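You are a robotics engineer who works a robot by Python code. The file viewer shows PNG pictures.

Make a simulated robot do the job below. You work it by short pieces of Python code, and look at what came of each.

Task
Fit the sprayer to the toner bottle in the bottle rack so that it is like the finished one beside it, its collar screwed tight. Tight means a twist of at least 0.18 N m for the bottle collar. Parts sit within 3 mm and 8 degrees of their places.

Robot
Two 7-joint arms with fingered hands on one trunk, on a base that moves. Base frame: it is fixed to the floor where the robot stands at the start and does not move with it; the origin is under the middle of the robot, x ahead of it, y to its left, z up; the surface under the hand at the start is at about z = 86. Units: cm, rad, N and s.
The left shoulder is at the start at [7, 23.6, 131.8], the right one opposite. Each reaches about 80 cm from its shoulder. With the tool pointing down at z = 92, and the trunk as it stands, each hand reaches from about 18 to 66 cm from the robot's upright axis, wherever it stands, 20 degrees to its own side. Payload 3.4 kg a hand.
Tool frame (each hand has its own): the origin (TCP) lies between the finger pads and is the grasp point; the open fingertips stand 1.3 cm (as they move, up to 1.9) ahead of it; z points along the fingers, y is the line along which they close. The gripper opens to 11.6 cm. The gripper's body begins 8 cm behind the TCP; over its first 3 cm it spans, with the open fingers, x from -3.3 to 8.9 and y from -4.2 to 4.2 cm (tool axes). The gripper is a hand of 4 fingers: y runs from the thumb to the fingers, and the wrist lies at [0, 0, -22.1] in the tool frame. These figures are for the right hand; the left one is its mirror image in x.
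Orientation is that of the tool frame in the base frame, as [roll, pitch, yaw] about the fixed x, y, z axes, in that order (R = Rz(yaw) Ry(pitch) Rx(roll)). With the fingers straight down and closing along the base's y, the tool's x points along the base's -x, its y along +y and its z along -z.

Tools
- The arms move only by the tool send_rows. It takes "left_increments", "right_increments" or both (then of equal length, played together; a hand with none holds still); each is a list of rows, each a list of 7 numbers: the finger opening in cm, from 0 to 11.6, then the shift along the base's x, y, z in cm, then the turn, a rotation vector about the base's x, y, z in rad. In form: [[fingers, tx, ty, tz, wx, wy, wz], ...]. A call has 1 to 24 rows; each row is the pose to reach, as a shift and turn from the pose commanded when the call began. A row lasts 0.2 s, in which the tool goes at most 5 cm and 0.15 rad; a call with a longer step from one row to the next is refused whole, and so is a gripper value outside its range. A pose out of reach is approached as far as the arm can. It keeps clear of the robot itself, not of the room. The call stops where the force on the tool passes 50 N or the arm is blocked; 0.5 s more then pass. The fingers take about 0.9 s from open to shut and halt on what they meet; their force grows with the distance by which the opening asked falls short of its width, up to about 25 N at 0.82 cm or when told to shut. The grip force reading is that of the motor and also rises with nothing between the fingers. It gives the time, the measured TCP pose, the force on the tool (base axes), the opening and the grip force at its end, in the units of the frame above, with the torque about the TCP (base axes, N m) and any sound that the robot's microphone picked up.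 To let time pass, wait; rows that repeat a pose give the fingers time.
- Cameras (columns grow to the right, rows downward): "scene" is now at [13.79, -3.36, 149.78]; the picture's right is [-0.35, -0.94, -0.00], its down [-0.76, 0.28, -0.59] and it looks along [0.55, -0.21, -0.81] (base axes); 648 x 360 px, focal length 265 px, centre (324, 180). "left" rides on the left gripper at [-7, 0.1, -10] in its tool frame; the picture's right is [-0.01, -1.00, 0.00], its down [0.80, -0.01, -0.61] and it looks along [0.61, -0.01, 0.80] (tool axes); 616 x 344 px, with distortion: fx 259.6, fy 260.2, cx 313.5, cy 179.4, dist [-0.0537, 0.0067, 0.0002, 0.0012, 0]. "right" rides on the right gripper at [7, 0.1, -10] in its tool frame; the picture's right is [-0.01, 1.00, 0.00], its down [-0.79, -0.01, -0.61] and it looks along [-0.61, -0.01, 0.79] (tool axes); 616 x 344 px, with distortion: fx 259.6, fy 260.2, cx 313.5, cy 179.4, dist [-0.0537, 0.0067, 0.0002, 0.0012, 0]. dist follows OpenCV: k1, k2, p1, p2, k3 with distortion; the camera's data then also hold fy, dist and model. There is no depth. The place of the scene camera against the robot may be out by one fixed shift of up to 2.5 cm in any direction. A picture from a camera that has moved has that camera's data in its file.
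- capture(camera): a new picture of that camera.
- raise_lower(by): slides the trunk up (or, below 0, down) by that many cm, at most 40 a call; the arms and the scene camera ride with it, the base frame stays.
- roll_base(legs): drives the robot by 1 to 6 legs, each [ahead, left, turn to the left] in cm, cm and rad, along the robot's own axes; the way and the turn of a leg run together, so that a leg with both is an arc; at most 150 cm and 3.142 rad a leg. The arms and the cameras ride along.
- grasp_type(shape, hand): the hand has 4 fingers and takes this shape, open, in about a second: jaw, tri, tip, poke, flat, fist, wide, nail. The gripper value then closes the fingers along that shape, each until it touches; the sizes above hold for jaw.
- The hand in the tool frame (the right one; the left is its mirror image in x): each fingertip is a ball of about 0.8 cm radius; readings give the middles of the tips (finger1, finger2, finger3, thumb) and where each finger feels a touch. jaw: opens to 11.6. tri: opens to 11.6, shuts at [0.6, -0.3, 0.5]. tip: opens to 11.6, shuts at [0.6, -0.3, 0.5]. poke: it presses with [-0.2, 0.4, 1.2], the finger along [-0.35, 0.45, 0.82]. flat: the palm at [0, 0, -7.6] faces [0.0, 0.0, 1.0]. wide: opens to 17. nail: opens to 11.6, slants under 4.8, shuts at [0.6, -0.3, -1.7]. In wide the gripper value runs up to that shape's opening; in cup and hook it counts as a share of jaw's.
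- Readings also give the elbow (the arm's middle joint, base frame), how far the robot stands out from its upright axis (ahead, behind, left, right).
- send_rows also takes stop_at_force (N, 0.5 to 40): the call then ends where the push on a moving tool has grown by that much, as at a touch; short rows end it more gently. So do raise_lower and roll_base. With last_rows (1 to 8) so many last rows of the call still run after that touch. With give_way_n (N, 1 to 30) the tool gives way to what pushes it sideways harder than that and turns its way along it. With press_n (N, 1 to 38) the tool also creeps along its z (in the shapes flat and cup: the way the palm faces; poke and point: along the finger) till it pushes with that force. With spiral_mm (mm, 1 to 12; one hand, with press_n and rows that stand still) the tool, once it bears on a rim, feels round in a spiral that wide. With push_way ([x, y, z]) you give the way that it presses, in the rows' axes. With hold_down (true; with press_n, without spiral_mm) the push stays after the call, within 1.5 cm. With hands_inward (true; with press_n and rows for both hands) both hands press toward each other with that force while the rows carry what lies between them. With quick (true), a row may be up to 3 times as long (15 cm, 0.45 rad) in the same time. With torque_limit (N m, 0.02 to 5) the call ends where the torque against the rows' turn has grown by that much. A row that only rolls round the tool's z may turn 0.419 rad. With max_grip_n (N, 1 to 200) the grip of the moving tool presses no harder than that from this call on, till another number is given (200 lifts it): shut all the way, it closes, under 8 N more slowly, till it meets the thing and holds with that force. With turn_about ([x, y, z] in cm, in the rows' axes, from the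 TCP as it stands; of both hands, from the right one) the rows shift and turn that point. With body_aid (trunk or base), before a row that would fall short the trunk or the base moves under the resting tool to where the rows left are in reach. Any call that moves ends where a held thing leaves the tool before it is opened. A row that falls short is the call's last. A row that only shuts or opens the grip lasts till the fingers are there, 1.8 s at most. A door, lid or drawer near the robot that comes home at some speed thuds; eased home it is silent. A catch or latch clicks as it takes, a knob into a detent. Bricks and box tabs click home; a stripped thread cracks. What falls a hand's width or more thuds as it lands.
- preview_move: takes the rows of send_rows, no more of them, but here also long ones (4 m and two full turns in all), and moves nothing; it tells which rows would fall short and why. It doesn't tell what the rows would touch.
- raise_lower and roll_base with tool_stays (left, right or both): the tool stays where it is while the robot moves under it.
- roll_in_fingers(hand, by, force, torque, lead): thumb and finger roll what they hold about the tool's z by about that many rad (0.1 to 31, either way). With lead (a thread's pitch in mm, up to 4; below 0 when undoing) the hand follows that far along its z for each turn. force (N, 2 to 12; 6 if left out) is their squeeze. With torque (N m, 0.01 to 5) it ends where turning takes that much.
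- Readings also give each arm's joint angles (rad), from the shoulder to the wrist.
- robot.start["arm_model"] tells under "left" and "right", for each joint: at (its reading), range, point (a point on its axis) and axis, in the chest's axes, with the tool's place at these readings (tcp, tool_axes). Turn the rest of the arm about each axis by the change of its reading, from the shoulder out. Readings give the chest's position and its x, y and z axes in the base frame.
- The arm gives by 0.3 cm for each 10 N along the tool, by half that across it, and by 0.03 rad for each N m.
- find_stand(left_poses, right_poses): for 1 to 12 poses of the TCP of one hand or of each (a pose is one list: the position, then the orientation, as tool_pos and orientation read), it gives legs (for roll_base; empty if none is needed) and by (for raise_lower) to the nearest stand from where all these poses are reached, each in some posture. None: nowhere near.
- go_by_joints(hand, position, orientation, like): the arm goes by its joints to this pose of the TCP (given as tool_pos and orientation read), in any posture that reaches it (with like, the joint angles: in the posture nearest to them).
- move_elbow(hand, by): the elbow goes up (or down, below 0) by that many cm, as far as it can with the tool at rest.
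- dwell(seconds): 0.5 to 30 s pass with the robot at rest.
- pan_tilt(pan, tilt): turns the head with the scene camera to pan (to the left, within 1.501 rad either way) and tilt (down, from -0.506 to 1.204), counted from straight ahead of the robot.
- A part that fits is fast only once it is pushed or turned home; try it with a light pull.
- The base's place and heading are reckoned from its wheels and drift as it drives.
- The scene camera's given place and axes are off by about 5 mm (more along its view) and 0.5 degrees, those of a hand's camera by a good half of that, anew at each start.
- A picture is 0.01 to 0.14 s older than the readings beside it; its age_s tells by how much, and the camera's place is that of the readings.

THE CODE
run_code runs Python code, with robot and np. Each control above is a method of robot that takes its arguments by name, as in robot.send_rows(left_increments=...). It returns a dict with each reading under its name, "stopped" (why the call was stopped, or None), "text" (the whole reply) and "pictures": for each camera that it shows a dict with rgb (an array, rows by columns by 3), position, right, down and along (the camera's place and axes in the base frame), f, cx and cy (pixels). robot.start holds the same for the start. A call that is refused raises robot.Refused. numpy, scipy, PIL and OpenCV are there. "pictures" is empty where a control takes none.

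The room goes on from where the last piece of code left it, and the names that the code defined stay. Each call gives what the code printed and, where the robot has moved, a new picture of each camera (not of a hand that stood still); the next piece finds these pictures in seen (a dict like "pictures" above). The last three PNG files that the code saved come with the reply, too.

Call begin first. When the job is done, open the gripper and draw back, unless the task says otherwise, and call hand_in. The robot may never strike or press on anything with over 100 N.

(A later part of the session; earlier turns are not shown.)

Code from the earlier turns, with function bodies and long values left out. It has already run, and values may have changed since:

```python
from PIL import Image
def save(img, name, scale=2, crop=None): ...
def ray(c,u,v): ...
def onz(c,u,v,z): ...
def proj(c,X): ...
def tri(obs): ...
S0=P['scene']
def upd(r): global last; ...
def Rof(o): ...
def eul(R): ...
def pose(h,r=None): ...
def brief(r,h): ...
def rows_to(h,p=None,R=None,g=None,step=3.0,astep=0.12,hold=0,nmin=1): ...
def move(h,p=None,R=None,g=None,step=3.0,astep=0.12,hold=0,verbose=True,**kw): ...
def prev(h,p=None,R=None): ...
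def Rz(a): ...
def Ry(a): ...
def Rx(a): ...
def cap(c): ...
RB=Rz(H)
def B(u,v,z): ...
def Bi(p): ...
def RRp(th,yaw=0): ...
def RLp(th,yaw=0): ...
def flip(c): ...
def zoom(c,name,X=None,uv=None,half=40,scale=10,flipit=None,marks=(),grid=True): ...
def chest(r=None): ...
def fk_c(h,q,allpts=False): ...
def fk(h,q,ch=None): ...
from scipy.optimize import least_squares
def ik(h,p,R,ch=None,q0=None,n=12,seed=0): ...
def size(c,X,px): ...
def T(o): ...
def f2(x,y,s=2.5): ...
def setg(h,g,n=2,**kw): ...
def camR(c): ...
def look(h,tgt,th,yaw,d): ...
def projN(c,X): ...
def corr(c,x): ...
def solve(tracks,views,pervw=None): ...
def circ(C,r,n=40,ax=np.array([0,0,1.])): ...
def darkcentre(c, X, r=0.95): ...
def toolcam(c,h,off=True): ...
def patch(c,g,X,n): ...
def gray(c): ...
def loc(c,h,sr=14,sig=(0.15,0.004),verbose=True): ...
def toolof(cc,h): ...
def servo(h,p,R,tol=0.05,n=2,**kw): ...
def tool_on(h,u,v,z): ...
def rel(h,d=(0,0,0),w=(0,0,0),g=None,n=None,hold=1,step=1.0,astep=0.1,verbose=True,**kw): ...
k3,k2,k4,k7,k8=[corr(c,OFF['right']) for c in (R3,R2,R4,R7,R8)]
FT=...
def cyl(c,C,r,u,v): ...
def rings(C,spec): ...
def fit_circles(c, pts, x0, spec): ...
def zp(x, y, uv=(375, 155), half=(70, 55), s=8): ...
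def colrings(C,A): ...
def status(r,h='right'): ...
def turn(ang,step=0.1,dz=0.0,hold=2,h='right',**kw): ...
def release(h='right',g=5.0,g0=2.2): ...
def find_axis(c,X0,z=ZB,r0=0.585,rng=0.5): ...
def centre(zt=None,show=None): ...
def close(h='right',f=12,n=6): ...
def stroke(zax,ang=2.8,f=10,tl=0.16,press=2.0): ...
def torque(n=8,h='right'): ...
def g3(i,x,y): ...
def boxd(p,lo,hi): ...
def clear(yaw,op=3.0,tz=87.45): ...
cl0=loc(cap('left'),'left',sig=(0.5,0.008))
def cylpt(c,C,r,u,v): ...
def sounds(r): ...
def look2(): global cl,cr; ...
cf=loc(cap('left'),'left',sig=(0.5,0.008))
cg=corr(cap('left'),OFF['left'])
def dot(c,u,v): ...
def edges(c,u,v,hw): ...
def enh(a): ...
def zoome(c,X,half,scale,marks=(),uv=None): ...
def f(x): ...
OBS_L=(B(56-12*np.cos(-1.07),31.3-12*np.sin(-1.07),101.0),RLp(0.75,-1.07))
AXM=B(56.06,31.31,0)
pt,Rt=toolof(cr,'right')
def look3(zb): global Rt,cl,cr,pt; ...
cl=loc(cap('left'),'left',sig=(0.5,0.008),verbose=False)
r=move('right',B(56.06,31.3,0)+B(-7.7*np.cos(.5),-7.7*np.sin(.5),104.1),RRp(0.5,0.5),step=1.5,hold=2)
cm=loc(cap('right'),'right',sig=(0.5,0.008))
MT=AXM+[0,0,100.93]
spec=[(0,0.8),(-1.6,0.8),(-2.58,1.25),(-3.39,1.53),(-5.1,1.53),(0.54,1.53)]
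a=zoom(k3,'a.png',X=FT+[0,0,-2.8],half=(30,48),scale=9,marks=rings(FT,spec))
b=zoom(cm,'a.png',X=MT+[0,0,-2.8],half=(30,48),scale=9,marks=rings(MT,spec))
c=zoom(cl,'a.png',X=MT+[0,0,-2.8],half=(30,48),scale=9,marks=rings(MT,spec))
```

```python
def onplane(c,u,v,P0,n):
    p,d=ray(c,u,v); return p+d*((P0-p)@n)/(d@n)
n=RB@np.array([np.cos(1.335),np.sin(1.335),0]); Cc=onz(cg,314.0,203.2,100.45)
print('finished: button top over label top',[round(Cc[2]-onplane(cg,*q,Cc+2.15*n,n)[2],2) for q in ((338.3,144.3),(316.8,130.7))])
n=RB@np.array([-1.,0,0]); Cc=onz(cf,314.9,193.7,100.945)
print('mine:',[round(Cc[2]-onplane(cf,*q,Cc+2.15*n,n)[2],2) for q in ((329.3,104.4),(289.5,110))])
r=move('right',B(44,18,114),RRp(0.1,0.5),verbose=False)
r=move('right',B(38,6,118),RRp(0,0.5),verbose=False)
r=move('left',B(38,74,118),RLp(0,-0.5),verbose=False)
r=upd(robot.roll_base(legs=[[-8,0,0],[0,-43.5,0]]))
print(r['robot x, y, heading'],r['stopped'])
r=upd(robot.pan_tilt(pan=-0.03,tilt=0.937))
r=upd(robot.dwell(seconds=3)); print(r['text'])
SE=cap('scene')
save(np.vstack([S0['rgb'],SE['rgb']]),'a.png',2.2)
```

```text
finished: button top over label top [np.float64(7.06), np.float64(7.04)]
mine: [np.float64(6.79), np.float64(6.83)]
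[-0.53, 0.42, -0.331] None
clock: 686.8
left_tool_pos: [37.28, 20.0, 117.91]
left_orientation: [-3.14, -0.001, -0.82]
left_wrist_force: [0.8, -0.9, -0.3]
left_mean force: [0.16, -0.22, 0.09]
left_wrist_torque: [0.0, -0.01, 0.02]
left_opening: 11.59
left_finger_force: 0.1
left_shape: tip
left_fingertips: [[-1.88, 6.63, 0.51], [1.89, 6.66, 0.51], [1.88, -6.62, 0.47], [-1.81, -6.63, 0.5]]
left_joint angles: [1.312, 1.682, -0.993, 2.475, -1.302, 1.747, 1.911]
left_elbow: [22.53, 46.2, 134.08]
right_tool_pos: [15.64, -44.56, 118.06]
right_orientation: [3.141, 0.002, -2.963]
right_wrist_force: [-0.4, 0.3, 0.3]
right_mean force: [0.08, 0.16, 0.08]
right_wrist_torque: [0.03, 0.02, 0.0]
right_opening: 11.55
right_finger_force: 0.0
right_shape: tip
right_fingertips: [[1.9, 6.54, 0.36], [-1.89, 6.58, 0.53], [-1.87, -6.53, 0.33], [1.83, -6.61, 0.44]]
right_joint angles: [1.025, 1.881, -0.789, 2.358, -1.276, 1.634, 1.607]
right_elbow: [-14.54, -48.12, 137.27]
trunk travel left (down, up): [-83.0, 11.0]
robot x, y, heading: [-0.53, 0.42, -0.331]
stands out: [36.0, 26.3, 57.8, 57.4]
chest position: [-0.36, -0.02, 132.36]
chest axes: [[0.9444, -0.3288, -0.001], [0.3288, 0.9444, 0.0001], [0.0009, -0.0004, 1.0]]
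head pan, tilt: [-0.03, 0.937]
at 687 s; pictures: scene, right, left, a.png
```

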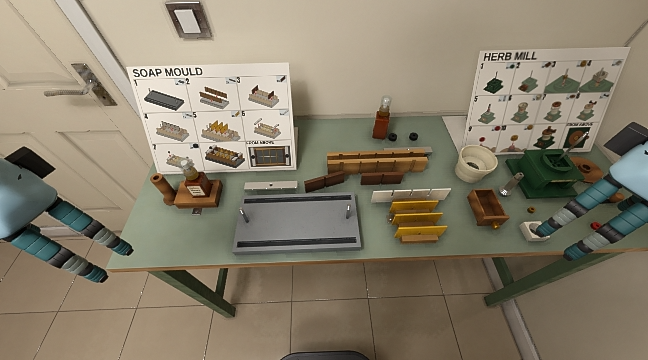

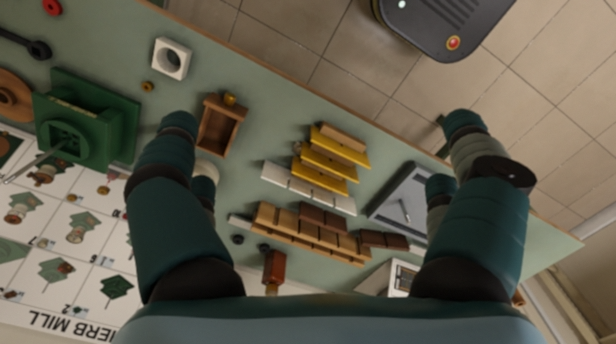

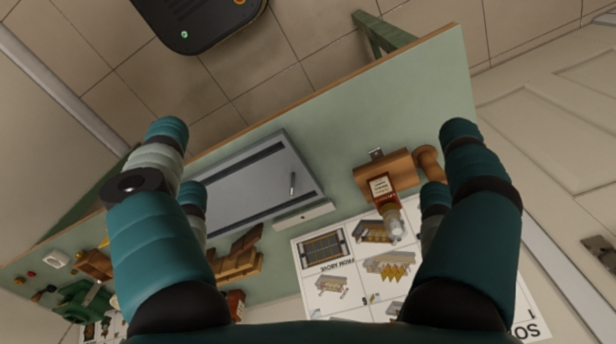

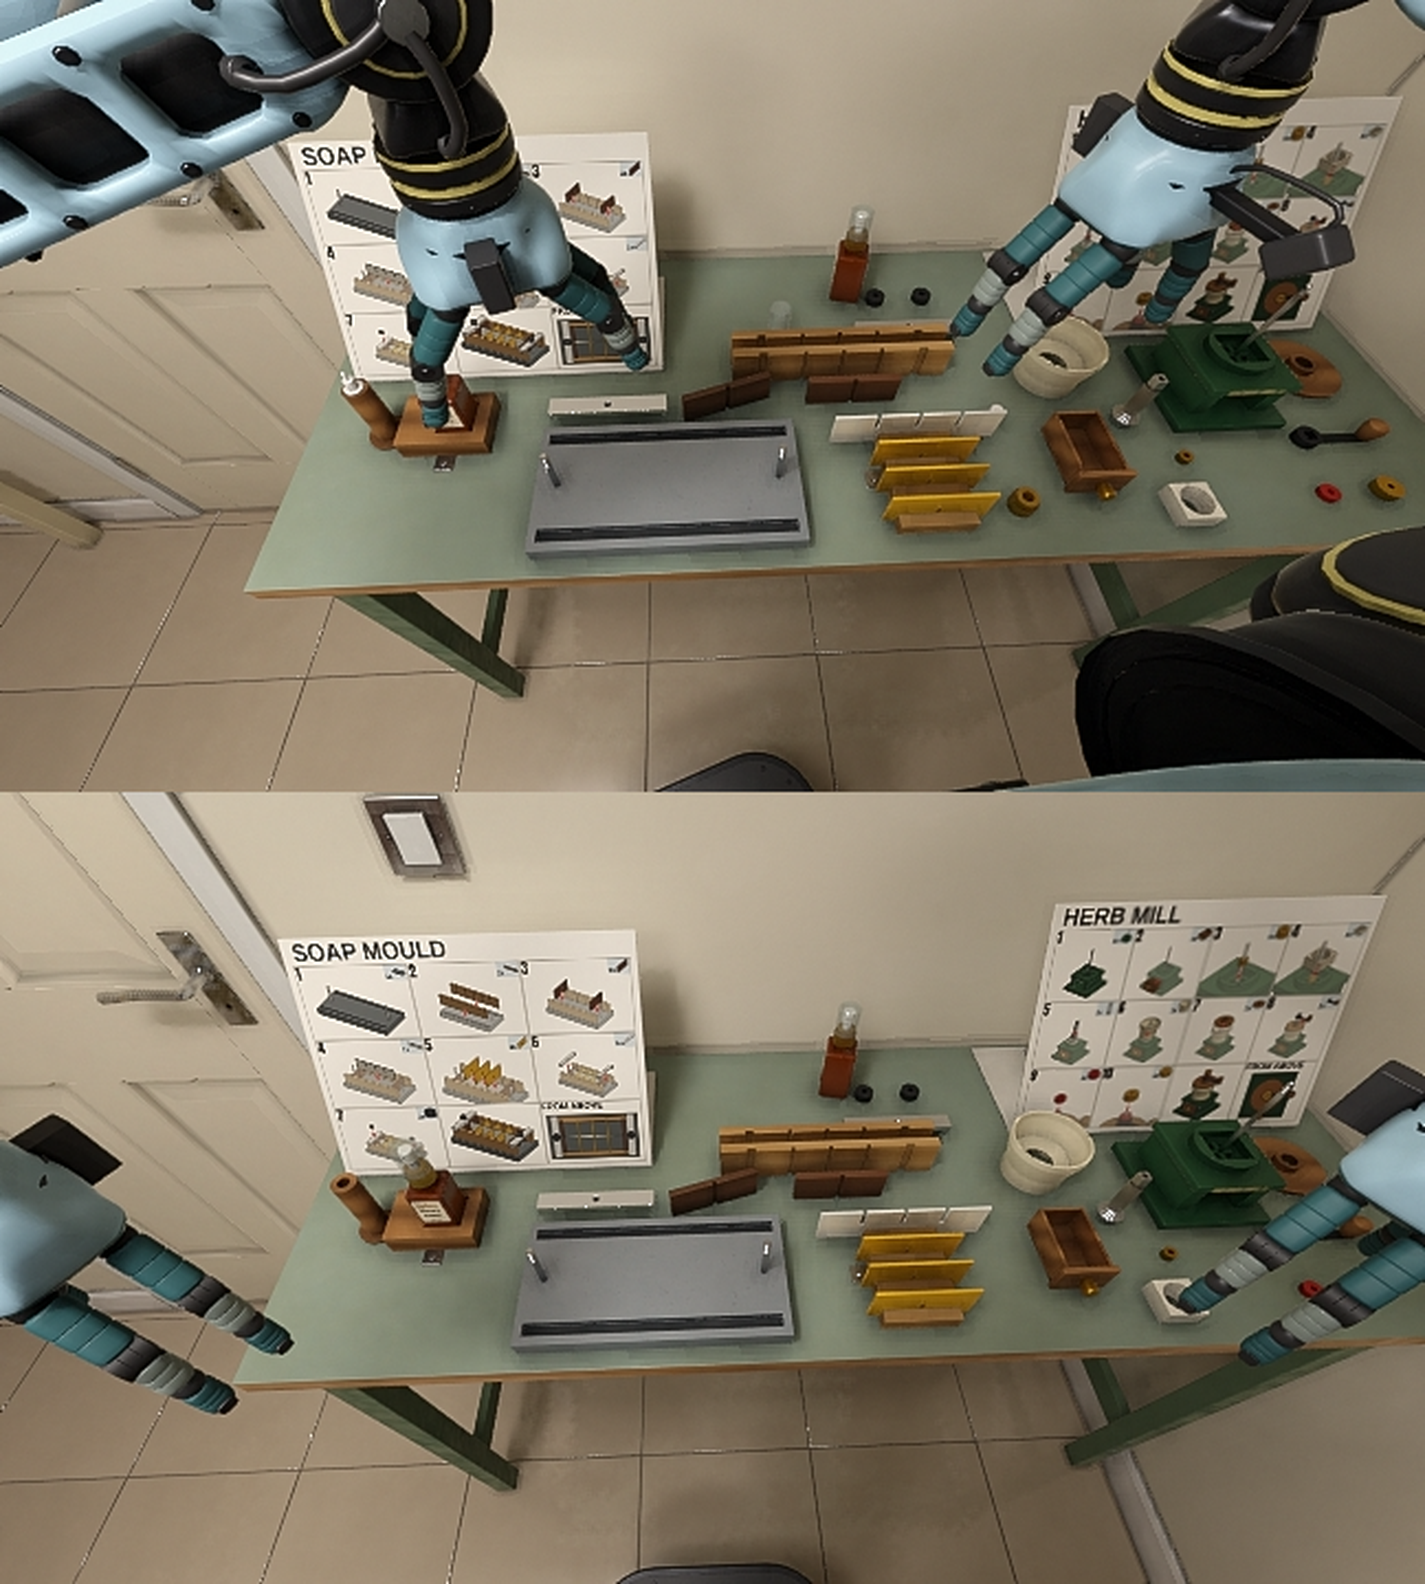

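```python
A1=[(329.3,104.4),(289.5,110),(327.5,67.5),(291.2,74.3)]; A2=[(315.7,109.7),(285.6,118.8),(315.5,66.7),(286.3,78)]
Lm=np.array([Bi(tri([(cf,*a),(cl0,*b)])[0]) for a,b in zip(A1,A2)]); print(Lm)
print('label w,h',np.linalg.norm(Lm[0]-Lm[1]),np.linalg.norm(Lm[2]-Lm[3]),Lm[0,2]-Lm[2,2],Lm[1,2]-Lm[3,2])
def fitb(c,corners,btn,x0,W,Hh,D):
    def f(x):
        C=np.array([x[0],x[1],x[2]]); n=RB@np.array([np.cos(x[3]),np.sin(x[3]),0]); t=np.array([n[1],-n[0],0])
        Pp=[C+D*n+s*W/2*t-[0,0,h] for h in (0,Hh) for s in (1,-1)]+[C+[0,0,x[4]]]
        return (projN(c,np.array(Pp))[0]-np.array(list(corners)+[btn])).ravel()
    r=least_squares(f,x0); return Bi(r.x[:3]),r.x[3:],np.round(r.fun,1)
W=np.mean([np.linalg.norm(Lm[0]-Lm[1]),np.linalg.norm(Lm[2]-Lm[3])]); Hh=np.mean([Lm[0,2]-Lm[2,2],Lm[1,2]-Lm[3,2]]); D=56.06-Lm[:,0].mean(); print(W,Hh,D)
print('mine',fitb(cf,A1,(314.9,193.7),[*B(56,31.3,94.2),np.pi,6.8],W,Hh,D))
print('finished',fitb(cg,[(338.3,144.3),(316.8,130.7),(336.8,115.7),(316.5,100.7)],(314.0,203.2),[*B(79,-21.6,93.6),1.33,6.8],W,Hh,D))
print('finished foot corner on bench',Bi(onz(cg,*f2(607,524,2),86)))
a=zoom(cg,'a.png',X=B(78.9,-21.8,93.3),half=(35,70),scale=7)
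b=zoom(cl0,'a.png',X=B(56,31.3,93.8),half=(40,70),scale=7)
Image.fromarray(np.hstack([a,b])).save('a.png')
```

```text
[[53.849 33.029 94.213]
 [53.757 29.697 94.224]
 [53.778 33.042 90.01 ]
 [53.768 29.669 89.957]]
label w,h 3.3330014170354274 3.3735698538243075 4.20257261138741 4.266963300408619
3.3532856354298675 4.234767955898015 2.272149938334664
mine (array([56.023, 31.344, 94.226]), array([3.138, 6.719]), array([ 0. , -0.3, -0.3,  0. ,  0.2,  0.4, -0.1, -0.1,  0.2, -0. ]))
finished (array([ 78.86 , -21.885,  93.719]), array([1.342, 6.845]), array([ 0.3, -0. ,  0.1, -0.1, -0.1, -0.1, -0. ,  0.3, -0.3,  0. ]))
finished foot corner on bench [ 77.402 -19.735  86.   ]
at 687 s; pictures: a.png
```

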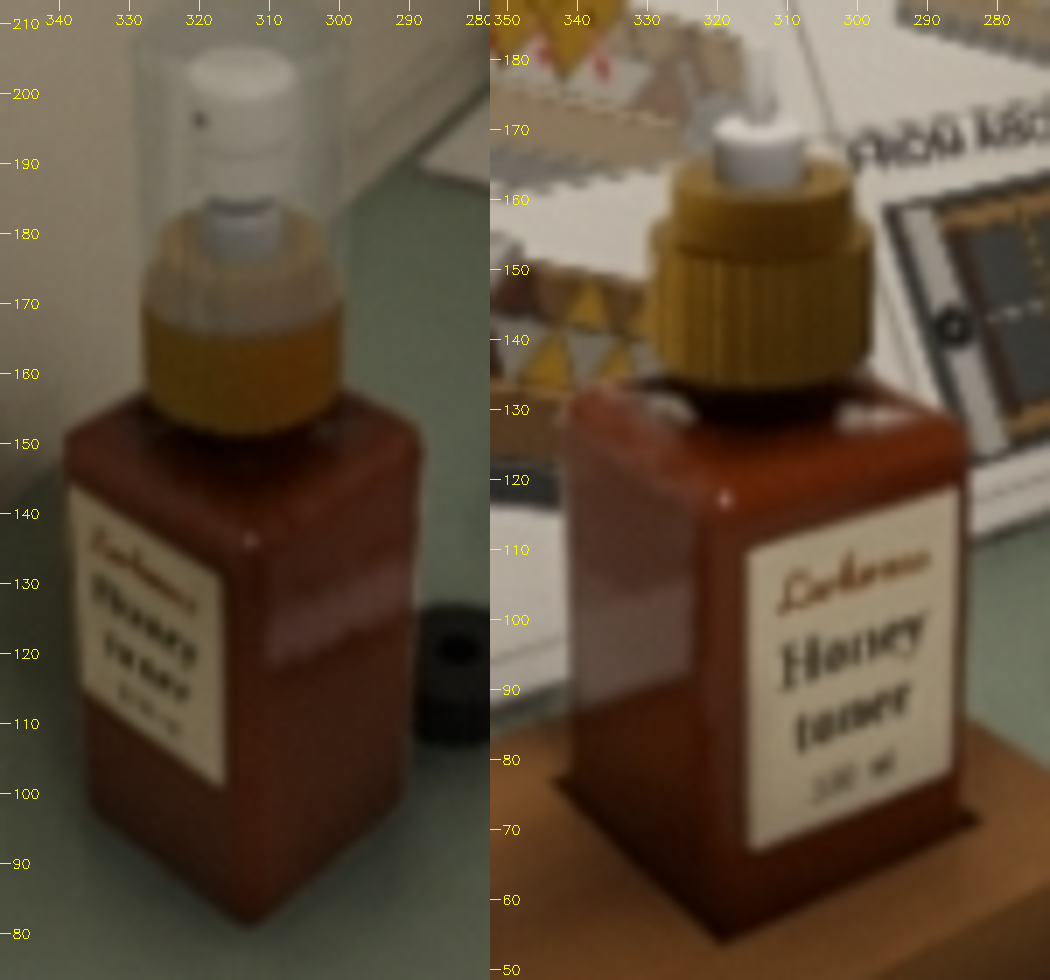

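Request:
hand_in()

```text
Handed in.
```

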